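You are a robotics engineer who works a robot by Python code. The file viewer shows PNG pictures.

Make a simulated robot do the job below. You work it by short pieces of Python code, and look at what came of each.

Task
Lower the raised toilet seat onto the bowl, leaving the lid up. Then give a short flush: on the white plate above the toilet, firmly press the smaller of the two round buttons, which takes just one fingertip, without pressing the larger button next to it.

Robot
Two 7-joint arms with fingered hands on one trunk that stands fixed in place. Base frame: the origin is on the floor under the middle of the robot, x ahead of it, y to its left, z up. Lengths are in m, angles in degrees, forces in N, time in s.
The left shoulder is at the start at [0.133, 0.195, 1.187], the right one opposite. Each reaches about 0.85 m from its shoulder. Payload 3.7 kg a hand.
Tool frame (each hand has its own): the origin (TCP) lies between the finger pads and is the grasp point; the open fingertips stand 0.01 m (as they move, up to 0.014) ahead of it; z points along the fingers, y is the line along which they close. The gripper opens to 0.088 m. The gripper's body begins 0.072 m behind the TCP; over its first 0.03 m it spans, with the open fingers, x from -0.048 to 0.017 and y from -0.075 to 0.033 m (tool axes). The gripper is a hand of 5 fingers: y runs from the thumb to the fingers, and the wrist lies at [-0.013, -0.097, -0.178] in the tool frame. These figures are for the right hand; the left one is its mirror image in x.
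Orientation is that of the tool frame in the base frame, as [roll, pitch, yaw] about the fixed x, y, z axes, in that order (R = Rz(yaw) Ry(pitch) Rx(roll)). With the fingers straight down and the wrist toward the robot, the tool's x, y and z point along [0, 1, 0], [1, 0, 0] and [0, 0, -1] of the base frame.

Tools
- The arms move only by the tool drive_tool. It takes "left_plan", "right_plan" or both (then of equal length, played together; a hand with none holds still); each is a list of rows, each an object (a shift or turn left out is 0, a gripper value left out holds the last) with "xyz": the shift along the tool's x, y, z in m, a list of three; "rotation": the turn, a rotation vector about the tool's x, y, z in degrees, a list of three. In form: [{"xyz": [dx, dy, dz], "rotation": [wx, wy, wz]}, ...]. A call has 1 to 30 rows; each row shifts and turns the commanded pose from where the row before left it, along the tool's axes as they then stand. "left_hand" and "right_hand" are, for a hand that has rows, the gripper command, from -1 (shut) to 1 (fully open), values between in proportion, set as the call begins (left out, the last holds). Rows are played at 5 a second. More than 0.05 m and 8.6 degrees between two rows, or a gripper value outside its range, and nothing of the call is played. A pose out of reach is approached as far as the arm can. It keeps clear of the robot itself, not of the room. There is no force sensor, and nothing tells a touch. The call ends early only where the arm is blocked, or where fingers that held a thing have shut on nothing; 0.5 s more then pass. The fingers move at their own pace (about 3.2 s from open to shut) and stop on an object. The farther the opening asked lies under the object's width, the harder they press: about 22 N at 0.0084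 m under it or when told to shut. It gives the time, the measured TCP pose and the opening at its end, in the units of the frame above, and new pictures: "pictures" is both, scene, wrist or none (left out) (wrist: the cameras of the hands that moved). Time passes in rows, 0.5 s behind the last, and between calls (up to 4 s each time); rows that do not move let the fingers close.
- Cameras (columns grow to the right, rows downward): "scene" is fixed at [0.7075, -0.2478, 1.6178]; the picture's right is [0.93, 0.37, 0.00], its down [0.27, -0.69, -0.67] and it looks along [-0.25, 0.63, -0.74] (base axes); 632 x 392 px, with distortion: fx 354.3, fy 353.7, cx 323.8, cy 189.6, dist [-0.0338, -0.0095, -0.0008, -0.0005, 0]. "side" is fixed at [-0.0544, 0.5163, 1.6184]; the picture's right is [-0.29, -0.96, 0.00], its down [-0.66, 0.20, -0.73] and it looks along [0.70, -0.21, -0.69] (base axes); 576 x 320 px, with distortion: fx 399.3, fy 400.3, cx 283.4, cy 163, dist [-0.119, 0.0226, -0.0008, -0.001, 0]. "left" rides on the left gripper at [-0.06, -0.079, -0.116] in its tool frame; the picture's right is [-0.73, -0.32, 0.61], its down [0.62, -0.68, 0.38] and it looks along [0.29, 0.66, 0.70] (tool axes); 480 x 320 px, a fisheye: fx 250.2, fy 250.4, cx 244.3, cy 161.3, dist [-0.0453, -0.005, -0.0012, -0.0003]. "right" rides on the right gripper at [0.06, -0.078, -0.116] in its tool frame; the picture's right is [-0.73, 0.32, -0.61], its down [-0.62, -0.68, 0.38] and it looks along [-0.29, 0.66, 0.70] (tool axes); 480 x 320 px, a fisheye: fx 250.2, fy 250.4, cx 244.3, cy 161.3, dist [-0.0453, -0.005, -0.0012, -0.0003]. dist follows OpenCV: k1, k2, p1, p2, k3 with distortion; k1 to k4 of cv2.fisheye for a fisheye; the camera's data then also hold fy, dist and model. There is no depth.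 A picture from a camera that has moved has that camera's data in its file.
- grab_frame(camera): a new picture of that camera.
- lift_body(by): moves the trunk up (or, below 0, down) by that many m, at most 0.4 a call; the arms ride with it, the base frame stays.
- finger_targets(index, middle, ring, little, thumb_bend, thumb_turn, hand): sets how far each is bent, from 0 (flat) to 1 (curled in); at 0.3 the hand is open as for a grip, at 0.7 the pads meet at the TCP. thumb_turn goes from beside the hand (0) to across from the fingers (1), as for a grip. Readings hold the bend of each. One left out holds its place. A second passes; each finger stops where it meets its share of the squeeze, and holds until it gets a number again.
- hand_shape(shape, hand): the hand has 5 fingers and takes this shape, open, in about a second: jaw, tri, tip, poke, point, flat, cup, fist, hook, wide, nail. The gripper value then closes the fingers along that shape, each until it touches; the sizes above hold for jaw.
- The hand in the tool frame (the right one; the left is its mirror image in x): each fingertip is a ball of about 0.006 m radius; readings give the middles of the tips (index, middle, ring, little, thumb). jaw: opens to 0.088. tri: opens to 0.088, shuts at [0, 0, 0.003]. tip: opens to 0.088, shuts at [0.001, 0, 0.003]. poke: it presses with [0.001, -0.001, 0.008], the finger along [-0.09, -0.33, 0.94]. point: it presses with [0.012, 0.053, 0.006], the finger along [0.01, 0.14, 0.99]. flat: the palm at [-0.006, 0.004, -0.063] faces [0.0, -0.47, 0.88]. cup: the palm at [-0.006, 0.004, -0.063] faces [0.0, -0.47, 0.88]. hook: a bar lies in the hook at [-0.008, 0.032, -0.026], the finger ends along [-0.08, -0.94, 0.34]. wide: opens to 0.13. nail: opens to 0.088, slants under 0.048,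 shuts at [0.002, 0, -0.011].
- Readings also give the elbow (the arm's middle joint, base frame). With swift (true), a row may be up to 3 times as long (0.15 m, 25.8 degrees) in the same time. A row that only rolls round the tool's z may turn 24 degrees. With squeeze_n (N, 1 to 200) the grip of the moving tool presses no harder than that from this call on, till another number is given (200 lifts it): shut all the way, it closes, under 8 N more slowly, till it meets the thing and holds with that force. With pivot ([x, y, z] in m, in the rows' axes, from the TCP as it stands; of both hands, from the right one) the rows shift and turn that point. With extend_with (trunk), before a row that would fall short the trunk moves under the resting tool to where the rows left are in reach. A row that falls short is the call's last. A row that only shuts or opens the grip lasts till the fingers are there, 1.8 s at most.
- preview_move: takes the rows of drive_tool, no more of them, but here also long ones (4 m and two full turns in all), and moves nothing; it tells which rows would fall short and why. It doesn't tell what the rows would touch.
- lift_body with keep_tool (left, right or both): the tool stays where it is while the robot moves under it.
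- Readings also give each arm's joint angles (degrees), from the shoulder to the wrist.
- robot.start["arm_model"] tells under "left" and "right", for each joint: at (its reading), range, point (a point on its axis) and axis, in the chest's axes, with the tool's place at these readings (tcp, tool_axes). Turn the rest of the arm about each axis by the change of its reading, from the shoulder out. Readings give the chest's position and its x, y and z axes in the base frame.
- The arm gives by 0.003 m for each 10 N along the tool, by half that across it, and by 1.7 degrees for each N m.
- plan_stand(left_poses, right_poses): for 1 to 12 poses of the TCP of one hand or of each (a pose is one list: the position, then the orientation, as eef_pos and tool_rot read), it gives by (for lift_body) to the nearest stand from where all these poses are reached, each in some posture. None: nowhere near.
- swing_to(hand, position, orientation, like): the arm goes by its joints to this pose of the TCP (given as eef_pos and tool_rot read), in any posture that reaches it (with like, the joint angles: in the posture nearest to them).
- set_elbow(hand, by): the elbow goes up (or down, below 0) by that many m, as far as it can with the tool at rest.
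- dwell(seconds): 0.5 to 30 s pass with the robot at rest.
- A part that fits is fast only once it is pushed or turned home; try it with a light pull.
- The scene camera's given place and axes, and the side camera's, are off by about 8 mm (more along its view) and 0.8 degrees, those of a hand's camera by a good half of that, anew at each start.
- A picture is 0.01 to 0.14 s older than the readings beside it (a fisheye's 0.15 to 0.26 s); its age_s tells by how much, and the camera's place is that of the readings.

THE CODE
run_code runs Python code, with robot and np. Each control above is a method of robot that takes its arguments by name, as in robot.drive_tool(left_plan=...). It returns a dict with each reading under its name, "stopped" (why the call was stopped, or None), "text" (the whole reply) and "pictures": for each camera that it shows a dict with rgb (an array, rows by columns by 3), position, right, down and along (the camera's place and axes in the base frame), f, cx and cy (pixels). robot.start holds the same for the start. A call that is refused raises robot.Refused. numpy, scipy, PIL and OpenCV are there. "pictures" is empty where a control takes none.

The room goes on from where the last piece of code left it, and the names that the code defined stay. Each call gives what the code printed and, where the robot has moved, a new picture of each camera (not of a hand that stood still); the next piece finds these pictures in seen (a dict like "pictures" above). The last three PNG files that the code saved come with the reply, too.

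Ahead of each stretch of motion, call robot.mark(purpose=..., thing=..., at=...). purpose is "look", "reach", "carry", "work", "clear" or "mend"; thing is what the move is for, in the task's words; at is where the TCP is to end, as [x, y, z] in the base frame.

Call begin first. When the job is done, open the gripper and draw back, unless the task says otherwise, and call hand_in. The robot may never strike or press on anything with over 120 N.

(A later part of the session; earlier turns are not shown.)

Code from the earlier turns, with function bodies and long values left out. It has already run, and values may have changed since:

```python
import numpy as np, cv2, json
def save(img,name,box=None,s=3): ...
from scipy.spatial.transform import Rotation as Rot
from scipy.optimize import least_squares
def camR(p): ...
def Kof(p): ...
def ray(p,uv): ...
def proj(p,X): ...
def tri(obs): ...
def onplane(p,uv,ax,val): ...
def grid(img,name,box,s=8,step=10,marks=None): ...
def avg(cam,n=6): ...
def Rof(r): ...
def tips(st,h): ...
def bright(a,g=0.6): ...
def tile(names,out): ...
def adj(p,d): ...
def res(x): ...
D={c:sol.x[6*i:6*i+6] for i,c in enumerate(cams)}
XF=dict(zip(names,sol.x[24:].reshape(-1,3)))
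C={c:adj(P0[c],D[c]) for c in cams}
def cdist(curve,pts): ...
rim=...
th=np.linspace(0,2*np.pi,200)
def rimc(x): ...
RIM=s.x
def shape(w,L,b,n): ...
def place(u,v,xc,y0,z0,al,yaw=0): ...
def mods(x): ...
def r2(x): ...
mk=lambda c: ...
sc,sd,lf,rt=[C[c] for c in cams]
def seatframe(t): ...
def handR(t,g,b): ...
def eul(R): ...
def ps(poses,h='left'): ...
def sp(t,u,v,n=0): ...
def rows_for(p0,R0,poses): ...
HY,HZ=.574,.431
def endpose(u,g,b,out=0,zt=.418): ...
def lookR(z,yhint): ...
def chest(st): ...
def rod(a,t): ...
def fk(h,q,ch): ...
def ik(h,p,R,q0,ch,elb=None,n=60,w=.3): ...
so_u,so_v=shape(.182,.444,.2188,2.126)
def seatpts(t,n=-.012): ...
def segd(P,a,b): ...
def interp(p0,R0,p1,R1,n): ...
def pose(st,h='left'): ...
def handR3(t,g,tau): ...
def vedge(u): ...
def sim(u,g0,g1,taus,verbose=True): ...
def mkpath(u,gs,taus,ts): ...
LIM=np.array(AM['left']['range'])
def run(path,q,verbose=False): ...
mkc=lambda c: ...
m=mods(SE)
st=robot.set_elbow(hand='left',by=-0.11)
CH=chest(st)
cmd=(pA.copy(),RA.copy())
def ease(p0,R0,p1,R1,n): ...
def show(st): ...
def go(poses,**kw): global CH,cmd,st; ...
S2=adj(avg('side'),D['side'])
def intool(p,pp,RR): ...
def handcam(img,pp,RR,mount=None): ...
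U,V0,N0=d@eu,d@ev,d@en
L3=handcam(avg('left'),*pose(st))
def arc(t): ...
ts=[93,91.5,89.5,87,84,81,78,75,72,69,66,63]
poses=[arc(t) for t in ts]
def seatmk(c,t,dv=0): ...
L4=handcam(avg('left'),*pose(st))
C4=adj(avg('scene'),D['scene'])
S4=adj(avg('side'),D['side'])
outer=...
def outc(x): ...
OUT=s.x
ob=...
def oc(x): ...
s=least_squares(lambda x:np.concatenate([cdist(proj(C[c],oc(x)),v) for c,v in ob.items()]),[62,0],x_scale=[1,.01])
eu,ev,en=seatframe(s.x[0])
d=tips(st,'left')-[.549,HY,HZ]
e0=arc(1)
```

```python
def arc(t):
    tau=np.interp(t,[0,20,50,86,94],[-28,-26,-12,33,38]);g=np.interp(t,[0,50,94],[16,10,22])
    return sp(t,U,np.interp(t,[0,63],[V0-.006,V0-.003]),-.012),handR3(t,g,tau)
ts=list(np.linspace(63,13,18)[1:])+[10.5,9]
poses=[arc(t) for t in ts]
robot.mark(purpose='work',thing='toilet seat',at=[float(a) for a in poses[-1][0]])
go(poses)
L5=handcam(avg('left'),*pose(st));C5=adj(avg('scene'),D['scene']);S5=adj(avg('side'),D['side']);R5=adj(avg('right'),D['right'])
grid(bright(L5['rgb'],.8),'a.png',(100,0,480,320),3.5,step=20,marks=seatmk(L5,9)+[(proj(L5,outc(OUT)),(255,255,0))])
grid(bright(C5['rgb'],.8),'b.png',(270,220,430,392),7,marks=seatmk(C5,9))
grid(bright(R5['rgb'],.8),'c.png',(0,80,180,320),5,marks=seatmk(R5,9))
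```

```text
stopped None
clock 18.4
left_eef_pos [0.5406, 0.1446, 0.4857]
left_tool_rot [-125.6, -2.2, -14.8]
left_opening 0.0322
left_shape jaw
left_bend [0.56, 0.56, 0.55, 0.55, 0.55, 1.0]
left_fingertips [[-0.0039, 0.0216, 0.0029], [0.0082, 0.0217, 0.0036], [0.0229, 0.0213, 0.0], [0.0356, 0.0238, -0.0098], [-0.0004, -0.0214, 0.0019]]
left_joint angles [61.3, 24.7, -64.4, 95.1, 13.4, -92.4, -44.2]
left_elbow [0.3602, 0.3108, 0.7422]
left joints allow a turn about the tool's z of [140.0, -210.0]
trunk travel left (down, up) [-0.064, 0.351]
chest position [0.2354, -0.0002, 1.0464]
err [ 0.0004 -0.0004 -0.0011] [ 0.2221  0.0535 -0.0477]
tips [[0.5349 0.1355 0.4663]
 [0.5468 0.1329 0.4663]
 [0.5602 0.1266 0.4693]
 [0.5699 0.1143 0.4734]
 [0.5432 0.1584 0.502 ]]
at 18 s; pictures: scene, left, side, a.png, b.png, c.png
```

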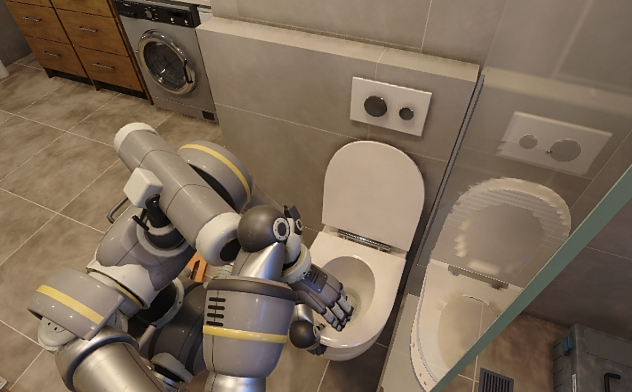

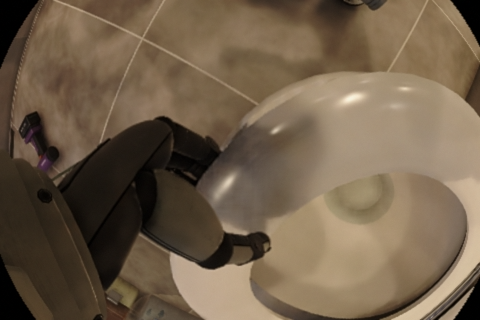

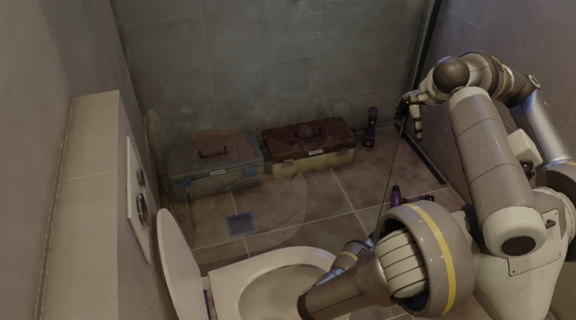

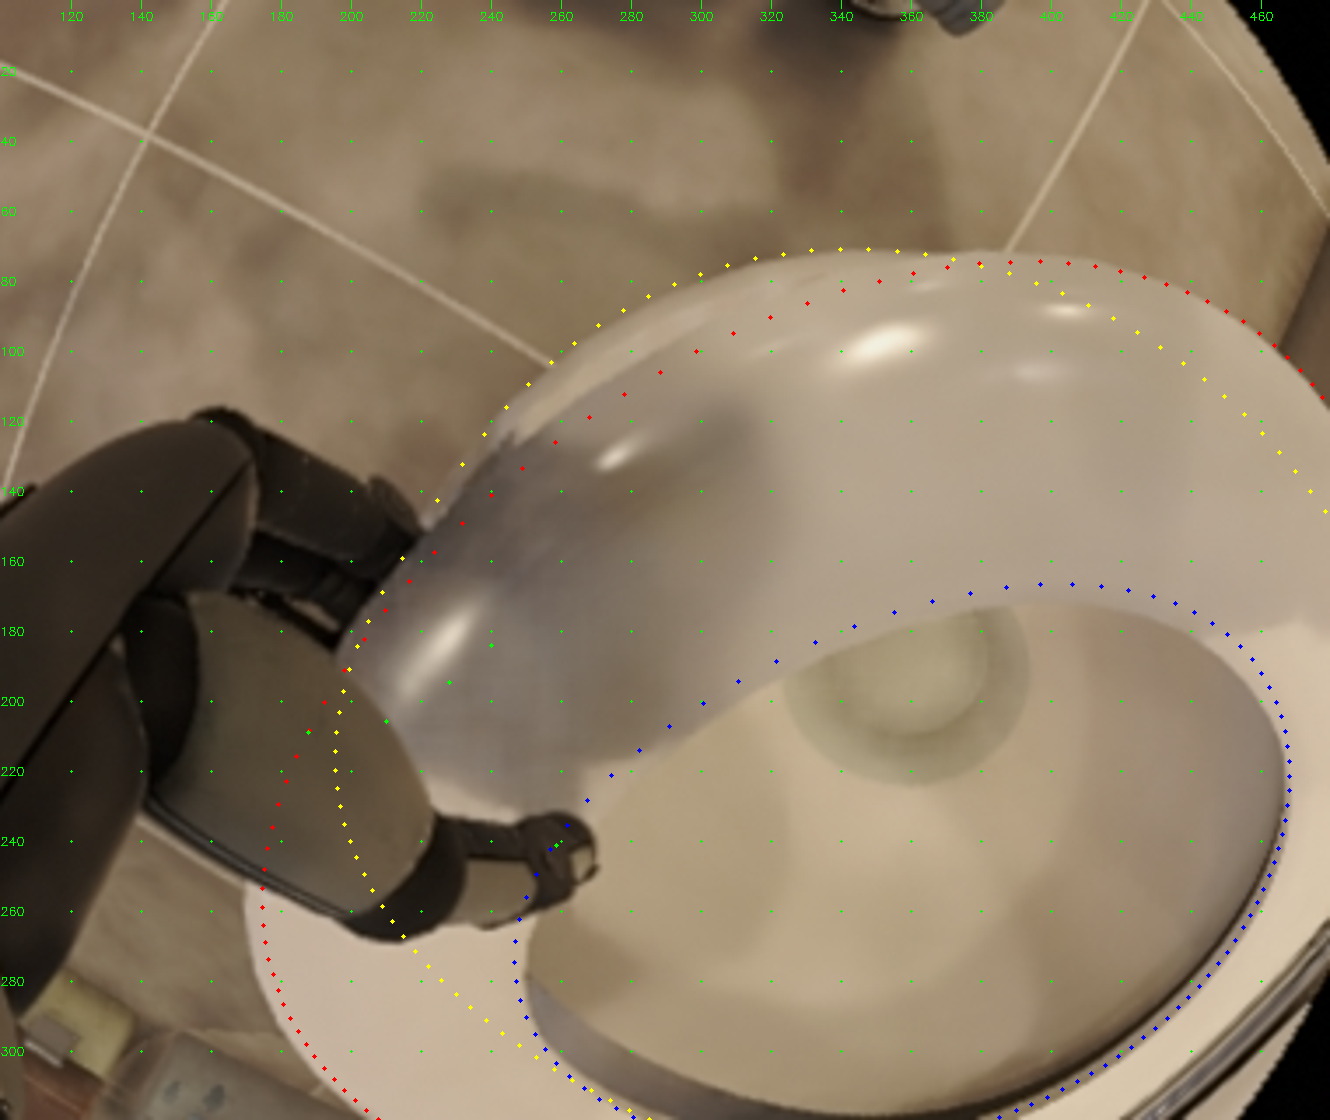

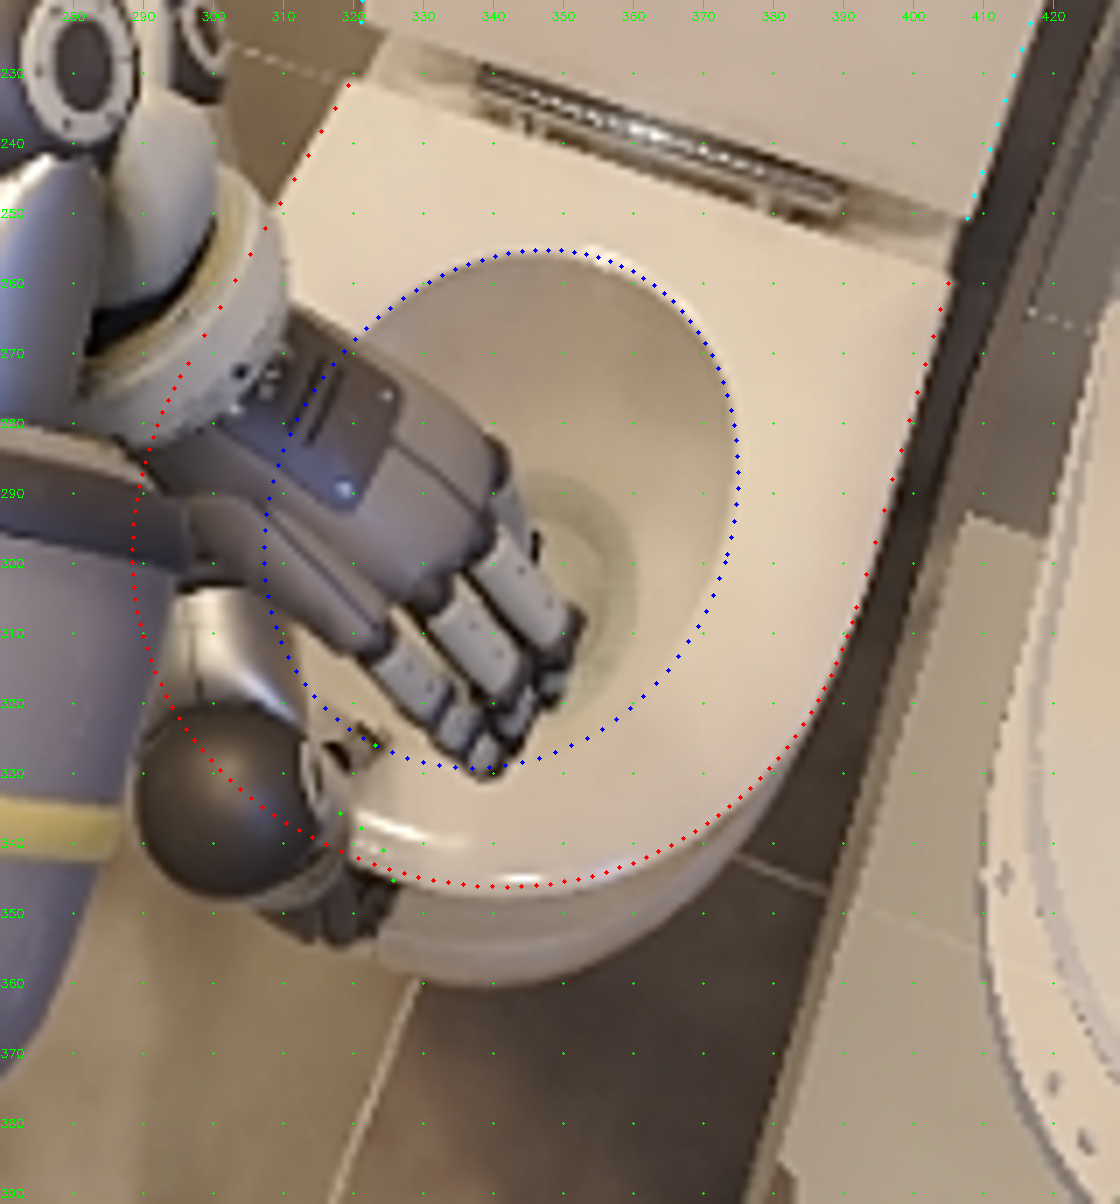

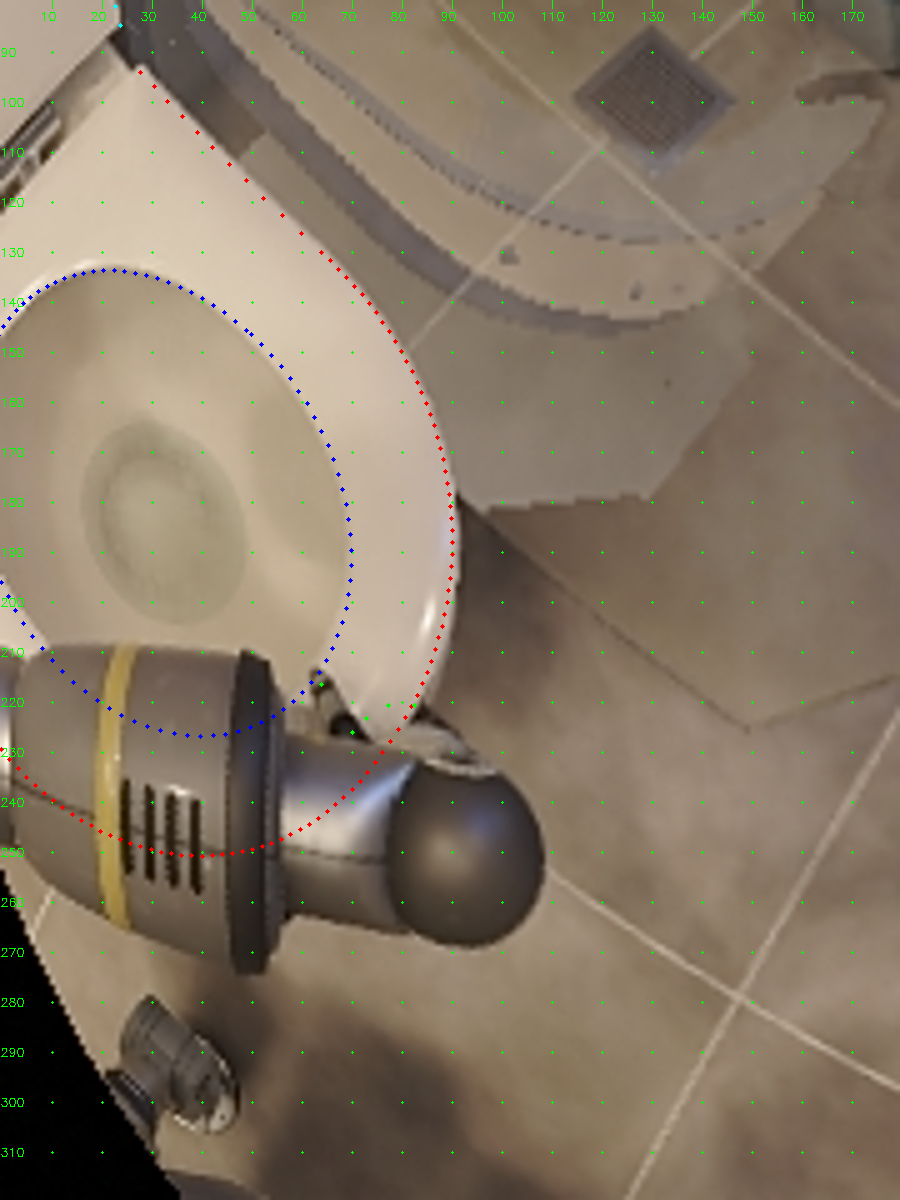

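```python
print('rod',tri([(C5,(337.5,229.7)),(L4,(430,184.5))]),tri([(C5,(390.3,247)),(L4,(356,249)),(R5,(10.5,101.8))]))
from scipy.ndimage import map_coordinates,gaussian_filter
def rimf(x,a=th):
    r=1+x[5]*np.sin(3*a)+x[6]*np.cos(4*a)
    return np.c_[x[0]+x[3]*np.cos(a)*r,x[1]+x[4]*np.sin(a)*r,x[2]+0*a]
def edges(c,x,angs):
    g=gaussian_filter(np.asarray(c['rgb'],float)[:,:,2],.6);o=[]
    for a in angs:
        uv=proj(c,rimf(x,np.array([a-.02,a,a+.02])));cen=proj(c,[x[0],x[1],x[2]]);t=uv[2]-uv[0];n=np.array([t[1],-t[0]]);n/=np.linalg.norm(n)
        if n@(uv[1]-cen)<0:n=-n
        if not(4<uv[1][0]<g.shape[1]-4 and 4<uv[1][1]<g.shape[0]-4):continue
        s_=np.arange(-3,3.01,.1);pr=map_coordinates(g,[uv[1][1]+s_*n[1],uv[1][0]+s_*n[0]],order=3);d=np.gradient(pr);i=d.argmax()
        if 8<i<52 and 8<pr[-1]-pr[0]<60 and pr.min()>70:o.append(uv[1]+s_[i]*n)
    return o
x=np.r_[RIM[:5],0,0];x[2]=.405
views={'sc':sc,'lf':lf,'rt':rt,'sd':sd,'S2':S2,'L4':L4,'L3':L3}
for it in range(2):
    E={k:edges(c,x,np.linspace(0,2*np.pi,60,endpoint=False)) for k,c in views.items()}
    s=least_squares(lambda x:np.concatenate([cdist(proj(views[k],rimf(x)),v) for k,v in E.items() if len(v)]),x,x_scale=.01,loss='soft_l1',f_scale=.3);x=s.x
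    print(x,np.median(np.abs(s.fun)),{k:len(v) for k,v in E.items()})
z=x[2]
print([onplane(sc,uv,2,z) for uv in[(335,354.3),(325,352.7),(315,349),(305,342.5)]])
print([onplane(L4,uv,2,z) for uv in outer['L4']])
print([onplane(L5,uv,2,z) for uv in[(245,117),(260,103.5),(280,90),(300,80),(320,74),(250,119),(275,102),(300,89)]])
# seat front edge from the hand camera and the scene camera
ob={'L5':[(197,183),(210,163.5),(230,141),(245,125),(170,260),(400,71.5),(430,78),(460,94)],'C5':[(330,347.3),(342,348),(355,346),(368,340),(380,328),(392,306),(400,278)],'R5':[(91.5,190),(90.5,205),(86,217),(87,165),(75,141)]}
C.update(L5=L5,C5=C5,R5=R5)
s=least_squares(lambda x:np.concatenate([cdist(proj(C[c],oc(x)),v) for c,v in ob.items()]),[8,0],x_scale=[1,.01]);print('seat',s.x,s.fun.round(1));o=oc(s.x);print(o[o[:,1].argmin()])
grid(bright(S5['rgb'],.8),'a.png',(170,220,380,320),7)
```

```text
rod (array([0.4419, 0.5662, 0.4512]), [array([ 0., -0.]), array([ 0., -0.])]) (array([0.6614, 0.5749, 0.4323]), [array([-0.5,  0.6]), array([-0.,  1.]), array([-0.1, -0.2])])
[ 0.5492  0.3251  0.4049  0.14    0.1826  0.0008 -0.014 ] 0.17357636100237037 {'sc': 50, 'lf': 50, 'rt': 43, 'sd': 19, 'S2': 25, 'L4': 29, 'L3': 35}
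[ 0.5492  0.3249  0.405   0.14    0.1823  0.0022 -0.0151] 0.16750404733319482 {'sc': 51, 'lf': 50, 'rt': 45, 'sd': 20, 'S2': 24, 'L4': 33, 'L3': 38}
[array([0.6009, 0.1205, 0.405 ]), array([0.5685, 0.1129, 0.405 ]), array([0.5333, 0.1116, 0.405 ]), array([0.494 , 0.1186, 0.405 ])]
[array([0.6545, 0.148 , 0.405 ]), array([0.6115, 0.1223, 0.405 ]), array([0.5551, 0.1101, 0.405 ]), array([0.4861, 0.12  , 0.405 ]), array([0.4436, 0.1486, 0.405 ]), array([0.4193, 0.1745, 0.405 ]), array([0.3964, 0.2146, 0.405 ]), array([0.3828, 0.2606, 0.405 ]), array([0.3758, 0.3109, 0.405 ])]
[array([0.5081, 0.1154, 0.405 ]), array([0.4912, 0.1198, 0.405 ]), array([0.4721, 0.1276, 0.405 ]), array([0.4553, 0.1368, 0.405 ]), array([0.441 , 0.1478, 0.405 ]), array([0.5073, 0.1199, 0.405 ]), array([0.4831, 0.1297, 0.405 ]), array([0.4618, 0.141 , 0.405 ])]
seat [8.7235 0.0038] [ 1.5  0.6  0.3 -1.7 -1.1  0.9  0.8 -0.1 -0.8 -0.4 -0.3 -0.1  0.9 -0.1 -0.1 -0.5 -1.2 -0.7  0.1 -0.7]
[0.5531 0.1098 0.4835]
at 18 s; pictures: a.png
```

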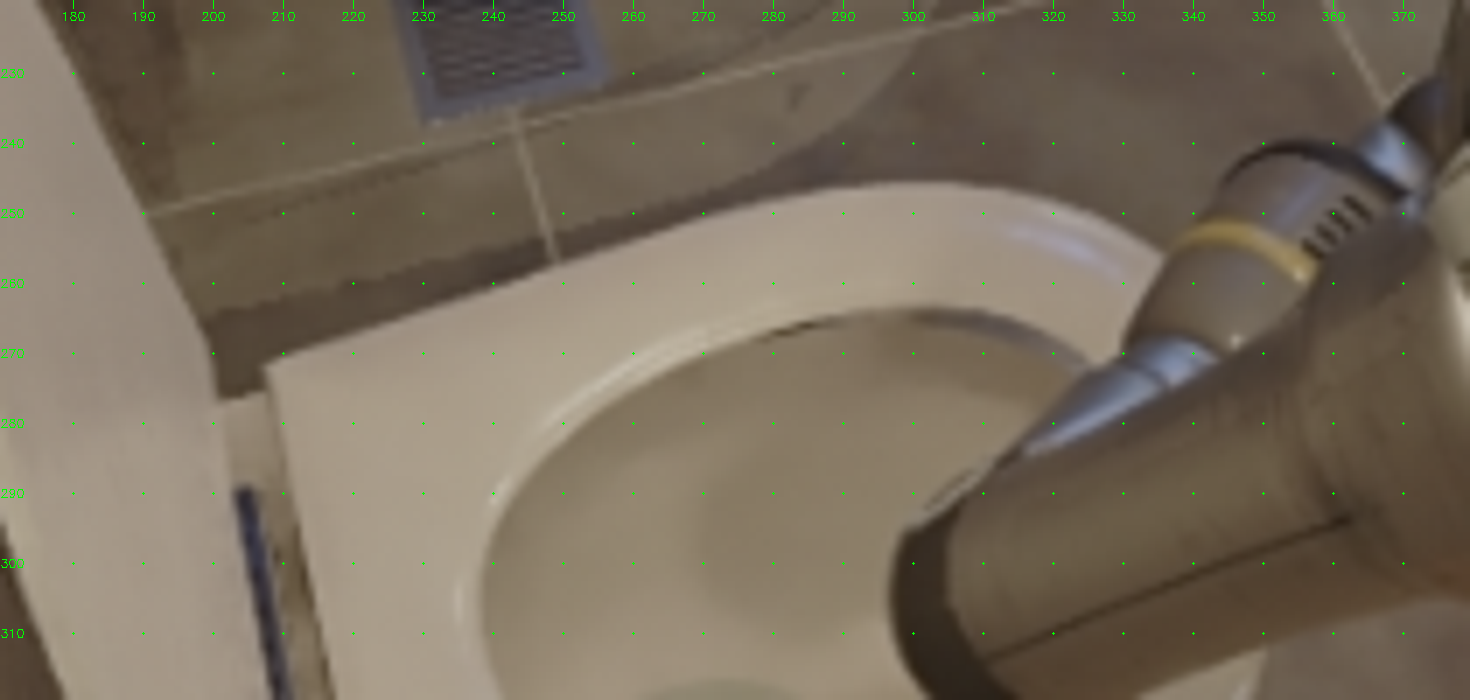

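```python
IX=np.array([-.005,.022,.003])
Re=handR3(0,14,-28);Rc=cmd[1];i0=cmd[0]+Rc@IX;print(i0)
wp=[(.134,.460),(.132,.450),(.130,.440),(.128,.431),(.126,.423),(.123,.417),(.119,.414),(.114,.4135),(.110,.413),(.107,.4115),(.1045,.4095),(.102,.408),(.099,.407)]
rv=Rot.from_matrix(Rc.T@Re).as_rotvec()
poses=[]
for k,(y,z) in enumerate(wp):
    R=Rc@Rot.from_rotvec(rv*min(1,(k+1)/6)).as_matrix();poses.append((np.array([i0[0],y,z])-R@IX,R))
back=[(np.array([i0[0],y,z])-Re@IX,Re) for y,z in[(.093,.407),(.083,.41),(.072,.418)]]
print(robot.preview_move(left_plan=rows_for(*cmd,poses+back))['text'])
robot.mark(purpose='work',thing='toilet seat',at=[float(a) for a in back[-1][0]])
go(poses+back)
L6=handcam(avg('left'),*pose(st));C6=adj(avg('scene'),D['scene']);S6=adj(avg('side'),D['side']);R6=adj(avg('right'),D['right'])
grid(bright(L6['rgb'],.8),'a.png',(100,0,480,320),3.5,step=20,marks=seatmk(L6,0,.003))
grid(bright(C6['rgb'],.8),'b.png',(270,130,430,392),5,marks=seatmk(C6,0,.003))
```

```text
[0.5335 0.136  0.467 ]
every row is in reach
left fingertips at the last pose, as now bent (base frame): [[0.534, 0.072, 0.418], [0.547, 0.069, 0.418], [0.56, 0.063, 0.42], [0.57, 0.05, 0.422], [0.543, 0.09, 0.457]]
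stopped None
clock 22.0
left_eef_pos [0.5394, 0.0805, 0.4377]
left_tool_rot [-118.0, -0.1, -14.1]
left_opening 0.0312
left_shape jaw
left_bend [0.55, 0.56, 0.55, 0.56, 0.55, 1.0]
left_fingertips [[-0.0053, 0.0223, 0.0039], [0.009, 0.0221, 0.0022], [0.0229, 0.0231, 0.0], [0.0356, 0.0235, -0.0111], [-0.0004, -0.0214, 0.0019]]
left_joint angles [63.3, 7.8, -69.3, 71.2, 5.7, -91.4, -40.8]
left_elbow [0.3756, 0.2119, 0.7245]
left joints allow a turn about the tool's z of [50.0, -120.0]
trunk travel left (down, up) [-0.064, 0.351]
chest position [0.2351, -0.0002, 1.0465]
err [-0.0008  0.0023 -0.0011] [-0.0243 -0.097  -0.1   ]
tips [[0.5326 0.075  0.4162]
 [0.5461 0.0701 0.4172]
 [0.559  0.0644 0.4173]
 [0.5689 0.0516 0.4222]
 [0.5418 0.092  0.4557]]
at 22 s; pictures: scene, left, side, a.png, b.png
```

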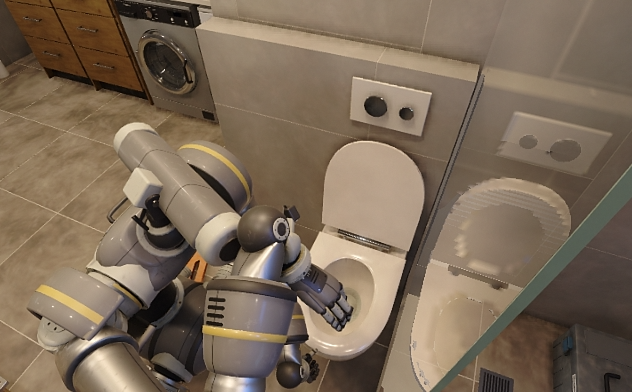

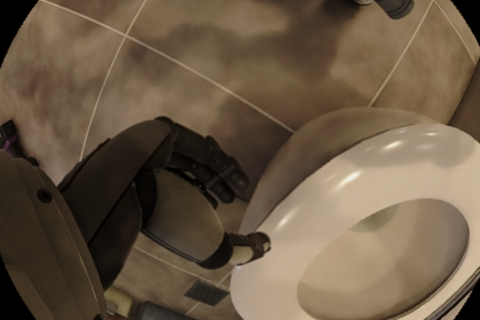

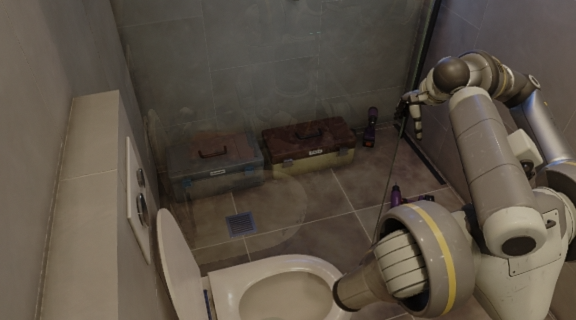

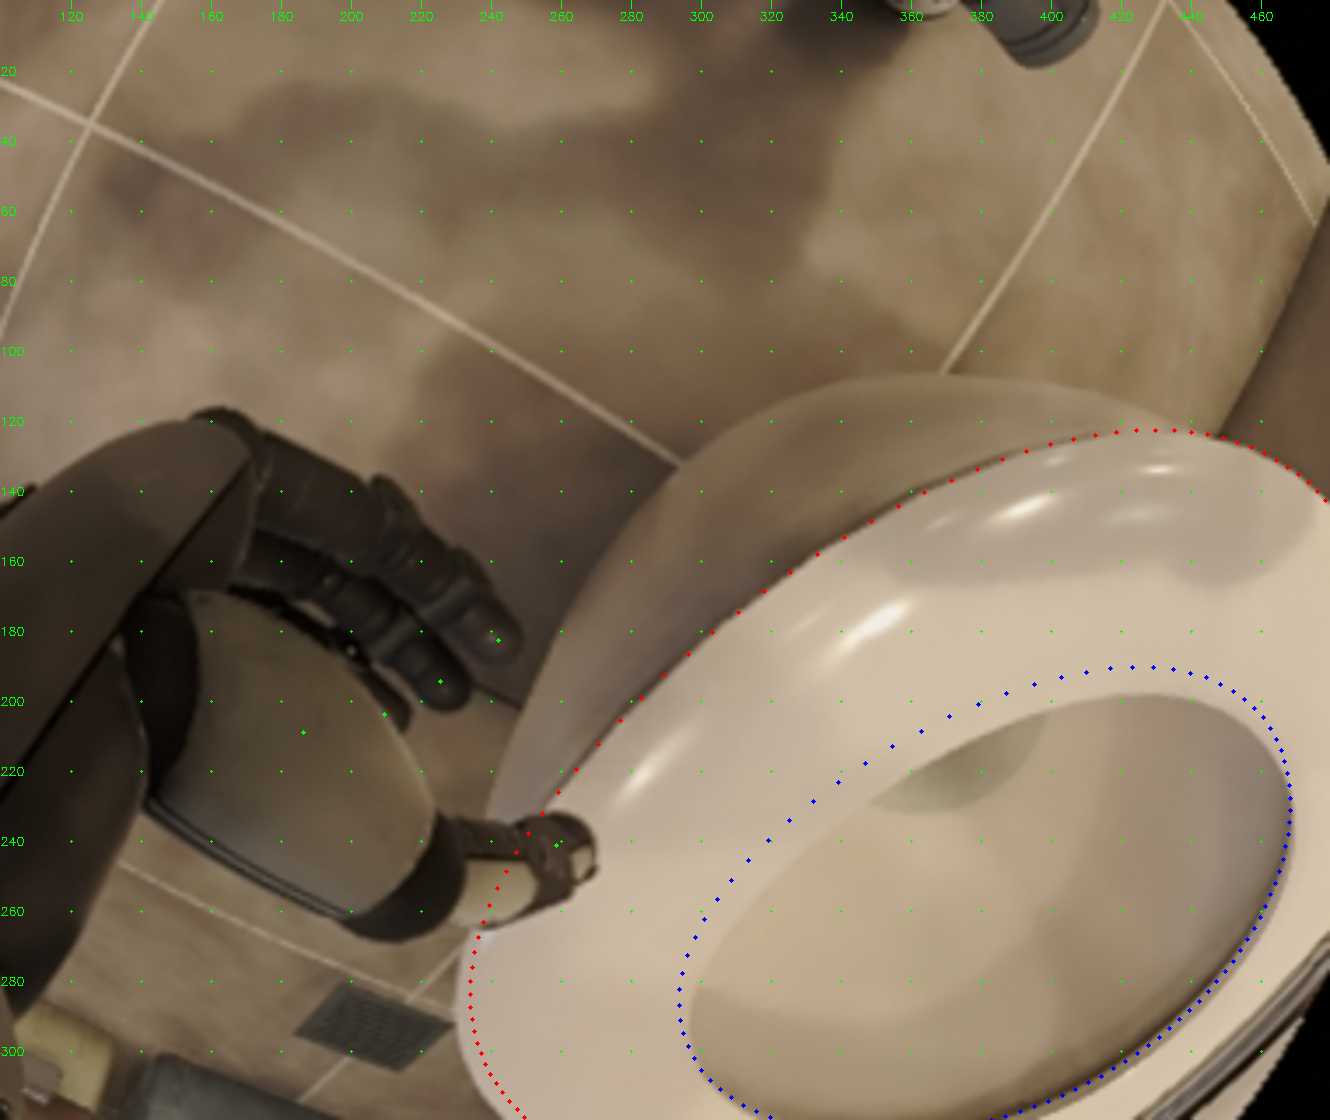

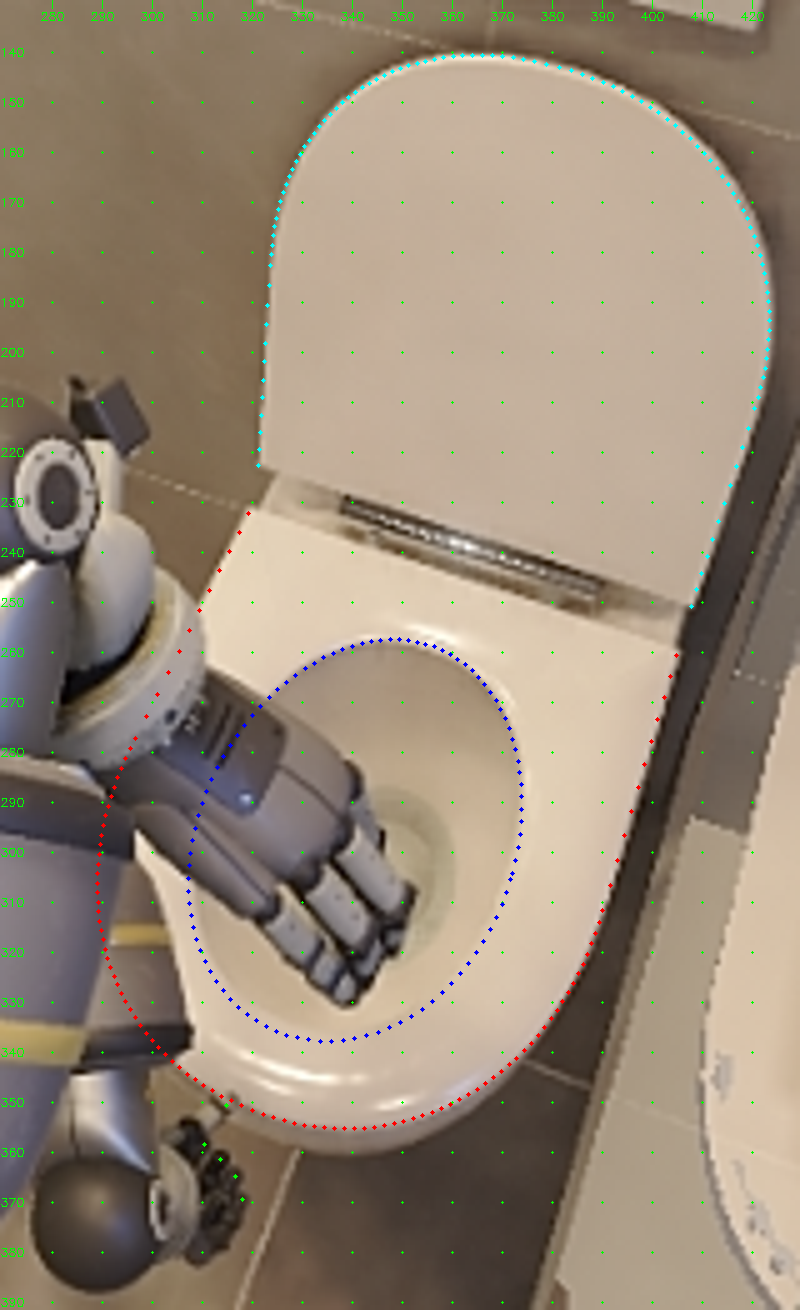

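```python
B=XF['small'].copy();PT=np.array([-.012,.053,.006])
def pressR(roll,yaw=0,a=20):
    # tool direction d (a deg from z toward y) is laid along +Y; roll 0: tool y down, 90: tool y to +X
    r=np.radians(roll);a=np.radians(a);f=np.array([0,1.,0]);s_=np.array([np.sin(r),0,-np.cos(r)])
    z=np.cos(a)*f-np.sin(a)*s_;y=np.sin(a)*f+np.cos(a)*s_
    return Rot.from_euler('z',-yaw,degrees=True).as_matrix()@np.c_[np.cross(y,z),y,z]
def bez(p0,c1,c2,p1,R0,R1,n):
    rv=Rot.from_matrix(R0.T@R1).as_rotvec();o=[]
    for k in range(1,n+1):
        s_=.5*k/n+.5*(1-np.cos(np.pi*k/n))/2
        o.append(((1-s_)**3*p0+3*(1-s_)**2*s_*c1+3*(1-s_)*s_**2*c2+s_**3*p1,R0@Rot.from_rotvec(rv*s_).as_matrix()))
    return o
for roll in(0,30,60,90,135,180):
    Rp=pressR(roll);pp=B-[0,.05,0]-Rp@PT
    ps_=bez(cmd[0],cmd[0]+[.02,.03,.2],pp+[.03,-.18,-.12],pp,cmd[1],Rp,24)
    full=ps_+[(pp+[0,.065,0],Rp)]
    q=np.array(st['left_joint angles']);Q=[];E=0;W=[]
    for p,R in full: q,e,pts=ik('left',p,R,q,CH);Q.append(q);E=max(E,e);W.append(pts[5])
    Q=np.array(Q);W=np.array(W)
    print(roll,'err',round(E,3),'margin',np.round(np.minimum(Q-LIM[:,0],LIM[:,1]-Q).min(0)),'end',np.round(q),pts[3],pts[5],'to right hand',np.linalg.norm(W-st['right_eef_pos'],axis=1).min().round(2),'wx',W[:,0].max().round(3))
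    print('    ',robot.preview_move(left_plan=rows_for(*cmd,full))['text'].split('\nleft fing')[0])
```

```text
0 err 0.055 margin [ 3. 31. 11. 24. 92.  0. 85.] end [ 167.   78. -118.  102.   25. -112.  -87.] [0.3377 0.5143 1.0753] [0.6323 0.4251 1.0986] to right hand 0.16 wx 0.658
     every row is in reach
30 err 0.04 margin [  2.  31.  10.  15.  99.   1. 109.] end [ 168.   85. -115.  110.   19. -107.  -63.] [0.3015 0.5242 1.0534] [0.59   0.4251 1.1004] to right hand 0.16 wx 0.601
     every row is in reach
60 err 0.031 margin [  0.  31.   5.   8. 107.   0. 132.] end [ 170.   93. -117.  118.   10. -102.  -37.] [0.2664 0.5285 1.0286] [0.5525 0.4252 1.0808] to right hand 0.18 wx 0.556
     every row is in reach
90 err 0.0 margin [106.  32.  78.   3. 114.   1. 104.] end [ 58.  40.  26. 122. -29. -84. -56.] [0.3379 0.421  0.8034] [0.5298 0.4251 1.0451] to right hand 0.21 wx 0.53
     every row is in reach
135 err 0.0 margin [100.  32.  78.   4. 120.   0. 134.] end [ 34.  60.  21. 121. -35. -91.  20.] [0.2534 0.489  0.8745] [0.5353 0.4252 0.9829] to right hand 0.25 wx 0.535
     every row is in reach
180 err 0.308 margin [22. 31.  6. 42. 54.  0.  0.] end [ 122.   61. -141.   72.   13. -115. -172.] [0.3991 0.4901 0.987 ] [0.5719 0.5024 0.7315] to right hand 0.24 wx 0.725
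     left hand would fall short: row 14, 15, 16, 17, 18, 19, 20, 21, 22, 23, 24, 25 (row 14: joint 3, 6 at its end (1 is at the shoulder); short by 0.009 m and 2.0 degrees; another posture of the arm reaches the last pose; with extend_with the robot looks for a place from which the rows are in reach)
at 22 s; pictures: scene, side
```

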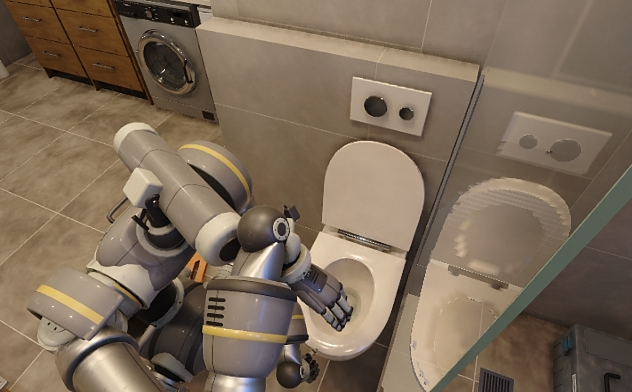

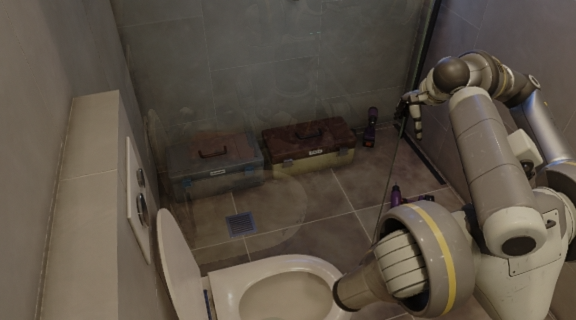

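```python
Rp=pressR(95);pp=B-[0,.04,0]-Rp@PT
ps_=bez(cmd[0],cmd[0]+[.025,.03,.2],pp+[.045,-.18,-.12],pp,cmd[1],Rp,25)
rw=rows_for(*cmd,ps_);print(max(np.linalg.norm(r['xyz']) for r in rw),max(np.linalg.norm(r['rotation']) for r in rw))
pv=robot.preview_move(left_plan=rows_for(*cmd,ps_+[(pp+[0,.065,0],Rp)]))['text'];print(pv)
assert pv.startswith('every') and max(np.linalg.norm(r['xyz']) for r in rw)<.05
robot.mark(purpose='reach',thing='smaller round flush button',at=[float(a) for a in pp])
st=robot.hand_shape(shape='point',hand='left');print(st['left_fingertips'],st['left_bend'],st['left_eef_pos'])
go(ps_)
L7=handcam(avg('left'),*pose(st));C7=adj(avg('scene'),D['scene']);S7=adj(avg('side'),D['side'])
def circ(c,r): return c+np.c_[r*np.cos(th[::5]),0*th[::5],r*np.sin(th[::5])]
def bmk(c):
    t=tips(st,'left')
    return [(proj(c,circ(B,.0225)),(255,0,0)),(proj(c,circ(XF['big'],.036)),(0,128,255)),(proj(c,t),(0,255,0)),(proj(c,[t[0,0],B[1],t[0,2]]),(255,255,0))]
grid(bright(L7['rgb'],.8),'a.png',(100,60,400,320),4,step=20,marks=bmk(L7))
grid(bright(C7['rgb'],.8),'b.png',(340,70,440,160),9,marks=bmk(C7))
grid(bright(S7['rgb'],.8),'c.png',(115,130,215,240),9,marks=bmk(S7)[2:])
```

```text
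0.04462239161893611 5.635775786034892
every row is in reach
left fingertips at the last pose, as now bent (base frame): [[0.579, 0.647, 1.025], [0.578, 0.646, 1.039], [0.578, 0.643, 1.053], [0.582, 0.633, 1.067], [0.538, 0.63, 1.027]]
[[-0.0115, 0.0563, -0.0012], [0.0085, -0.0058, -0.0458], [0.0216, -0.008, -0.0493], [0.031, -0.008, -0.0494], [-0.0157, 0.0282, -0.0223]] [0.26, 0.98, 0.97, 0.95, 0.98, 0.56] [0.5393, 0.0805, 0.4377]
stopped None
clock 29.1
left_eef_pos [0.5597, 0.5727, 1.0299]
left_tool_rot [110.9, -84.8, 179.3]
left_opening 0.0
left_shape point
left_bend [0.29, 1.0, 1.0, 1.0, 0.99, 0.87]
left_fingertips [[-0.0122, 0.0518, -0.0001], [0.0083, -0.0057, -0.0476], [0.0206, -0.0077, -0.052], [0.0315, -0.0082, -0.0565], [-0.0153, 0.0263, -0.0231]]
left_joint angles [63.6, 27.4, 23.5, 129.2, -39.9, -82.6, -60.8]
left_elbow [0.3748, 0.3569, 0.7717]
left joints allow a turn about the tool's z of [110.0, -220.0]
trunk travel left (down, up) [-0.064, 0.351]
chest position [0.2354, -0.0003, 1.0463]
err [0.0006 0.0024 0.0015] [-0.0812 -0.1995  0.1964]
tips [[0.6093 0.5905 1.0221]
 [0.57   0.5261 1.0392]
 [0.5685 0.5213 1.0514]
 [0.5686 0.5169 1.0624]
 [0.5936 0.5601 1.0176]]
at 29 s; pictures: scene, left, side, a.png, b.png, c.png
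```

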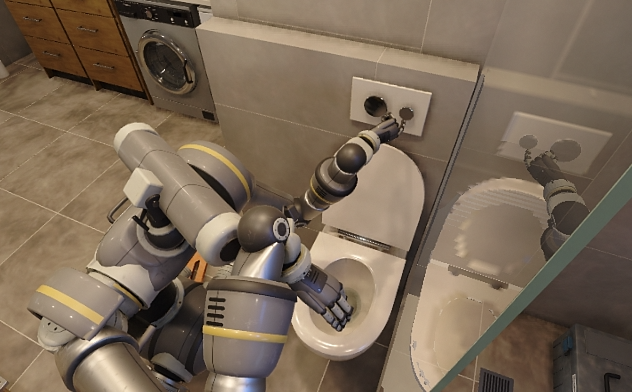

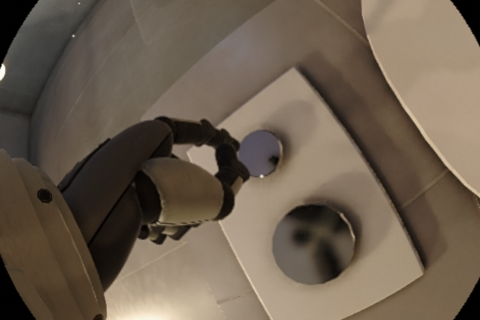

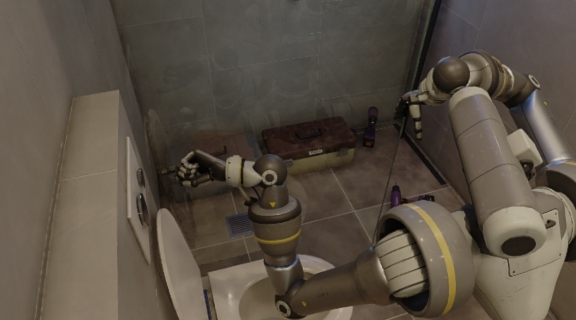

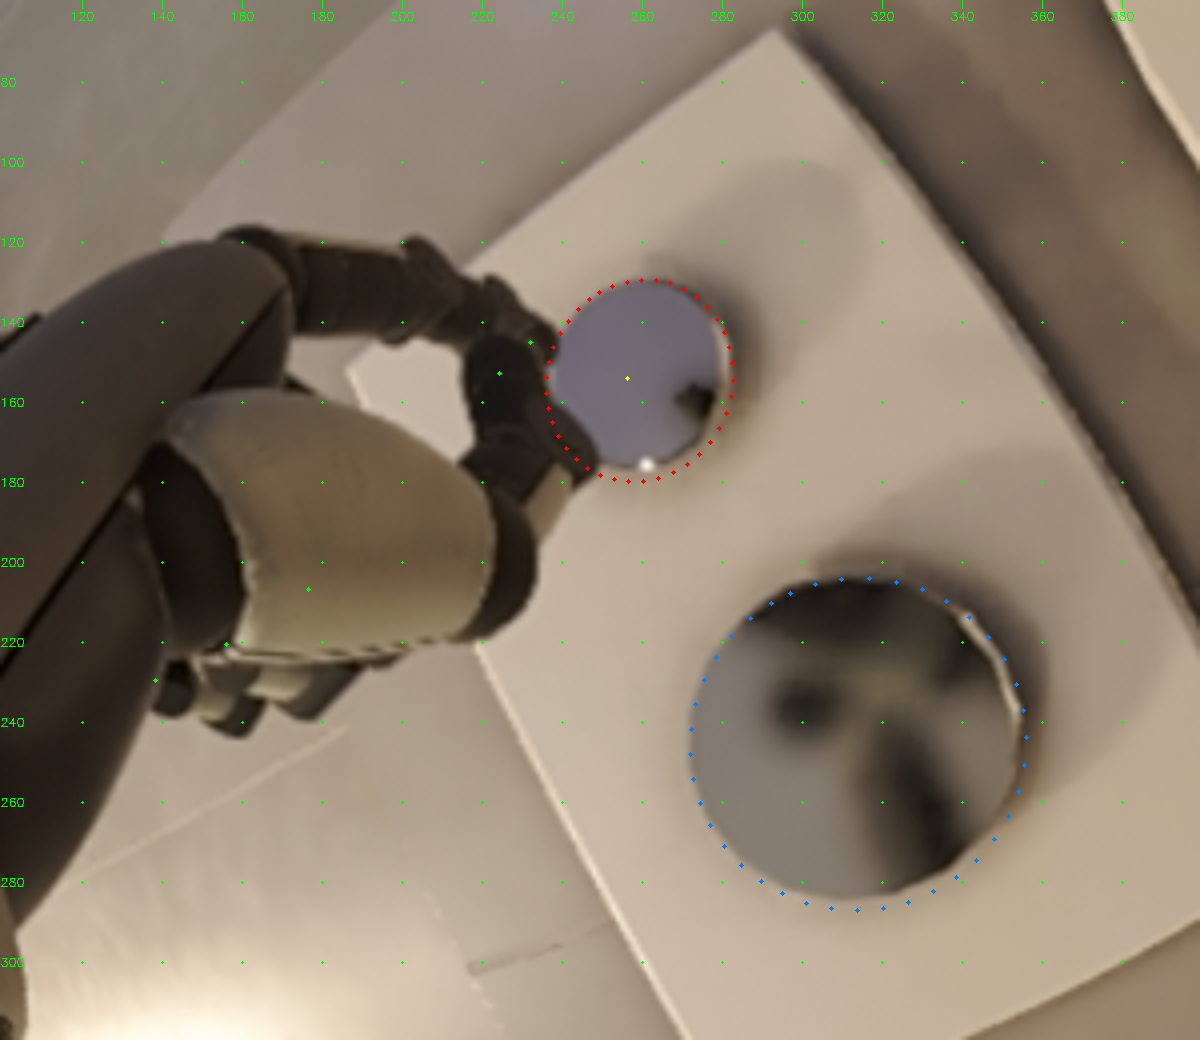

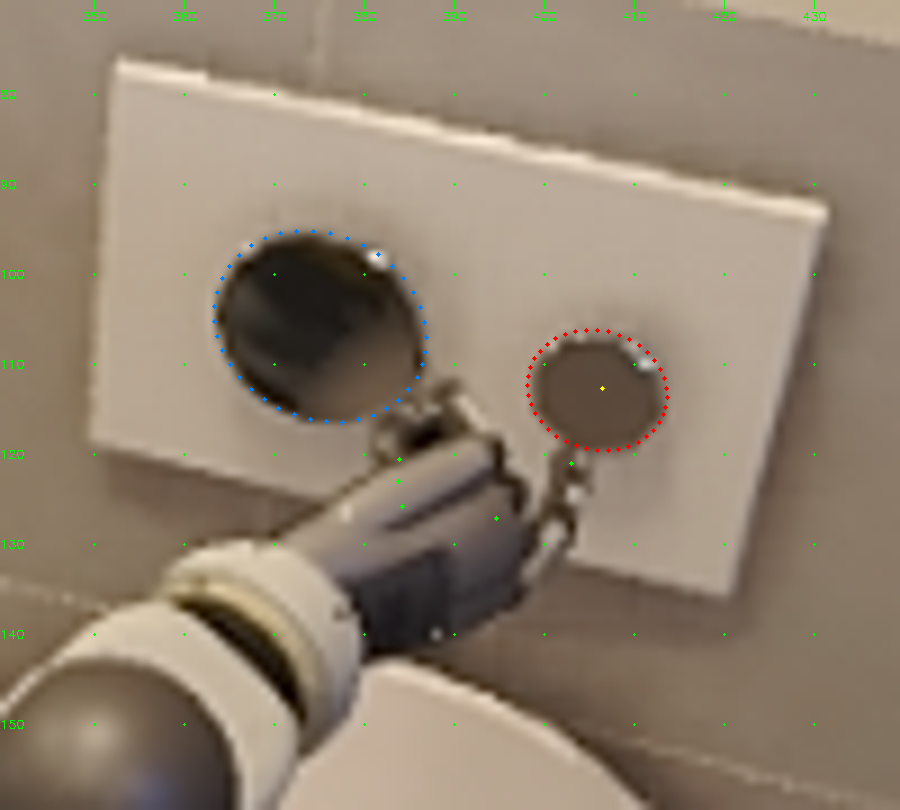

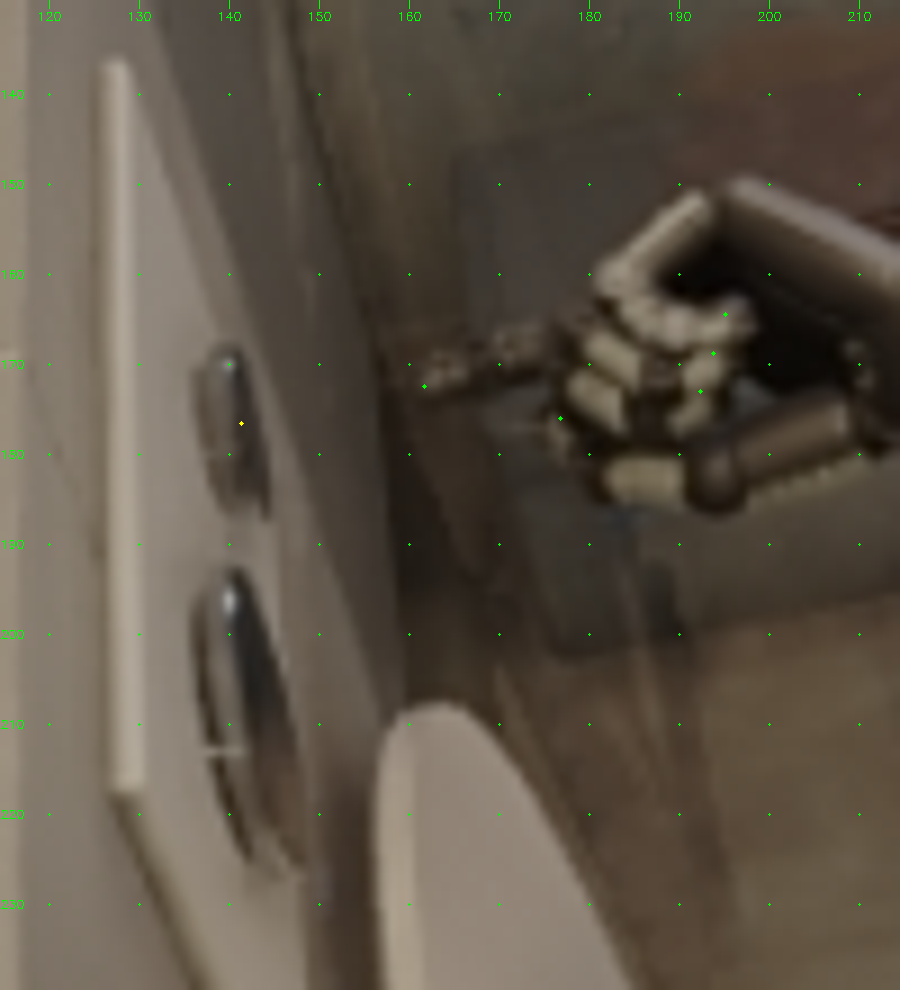

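```python
p0=cmd[0].copy()
poses=[(p0+[0,d,0],Rp) for d in(.012,.024,.034,.041,.046,.051,.055)]
robot.mark(purpose='work',thing='smaller round flush button',at=[float(a) for a in poses[-1][0]])
go(poses)
L8=handcam(avg('left',3),*pose(st));C8=adj(avg('scene',3),D['scene']);S8=adj(avg('side',3),D['side'])
grid(bright(S7['rgb'],.8),'/tmp/1.jpg',(120,145,190,235),10)
grid(bright(S8['rgb'],.8),'/tmp/2.jpg',(120,145,190,235),10,marks=bmk(S8)[2:3])
tile(['/tmp/1.jpg','/tmp/2.jpg'],'c.png')
grid(bright(L8['rgb'],.8),'a.png',(130,40,380,320),4,step=20,marks=bmk(L8))
grid(bright(C8['rgb'],.8),'b.png',(340,70,440,160),9,marks=bmk(C8)[2:3])
```

```text
stopped None
clock 31.0
left_eef_pos [0.5639, 0.614, 1.0289]
left_tool_rot [109.9, -85.0, 177.9]
left_opening 0.0808
left_shape point
left_bend [0.33, 1.0, 1.0, 1.0, 0.99, 0.87]
left_fingertips [[-0.0121, 0.049, 0.0017], [0.0083, -0.0057, -0.0476], [0.0206, -0.0077, -0.052], [0.0315, -0.0082, -0.0565], [-0.0153, 0.0263, -0.0231]]
left_joint angles [61.9, 30.4, 29.8, 124.2, -31.8, -76.4, -60.3]
left_elbow [0.365, 0.3765, 0.7772]
left joints allow a turn about the tool's z of [120.0, -210.0]
trunk travel left (down, up) [-0.064, 0.351]
chest position [0.2341, -0.0011, 1.0471]
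err [ 0.0048 -0.0113  0.0005] [ 0.0087 -0.0002 -2.1996]
tips [[0.6109 0.6306 1.0208]
 [0.5723 0.567  1.0381]
 [0.5706 0.5622 1.0503]
 [0.5706 0.5578 1.0613]
 [0.5972 0.6    1.0165]]
at 31 s; pictures: scene, left, side, c.png, a.png, b.png
```

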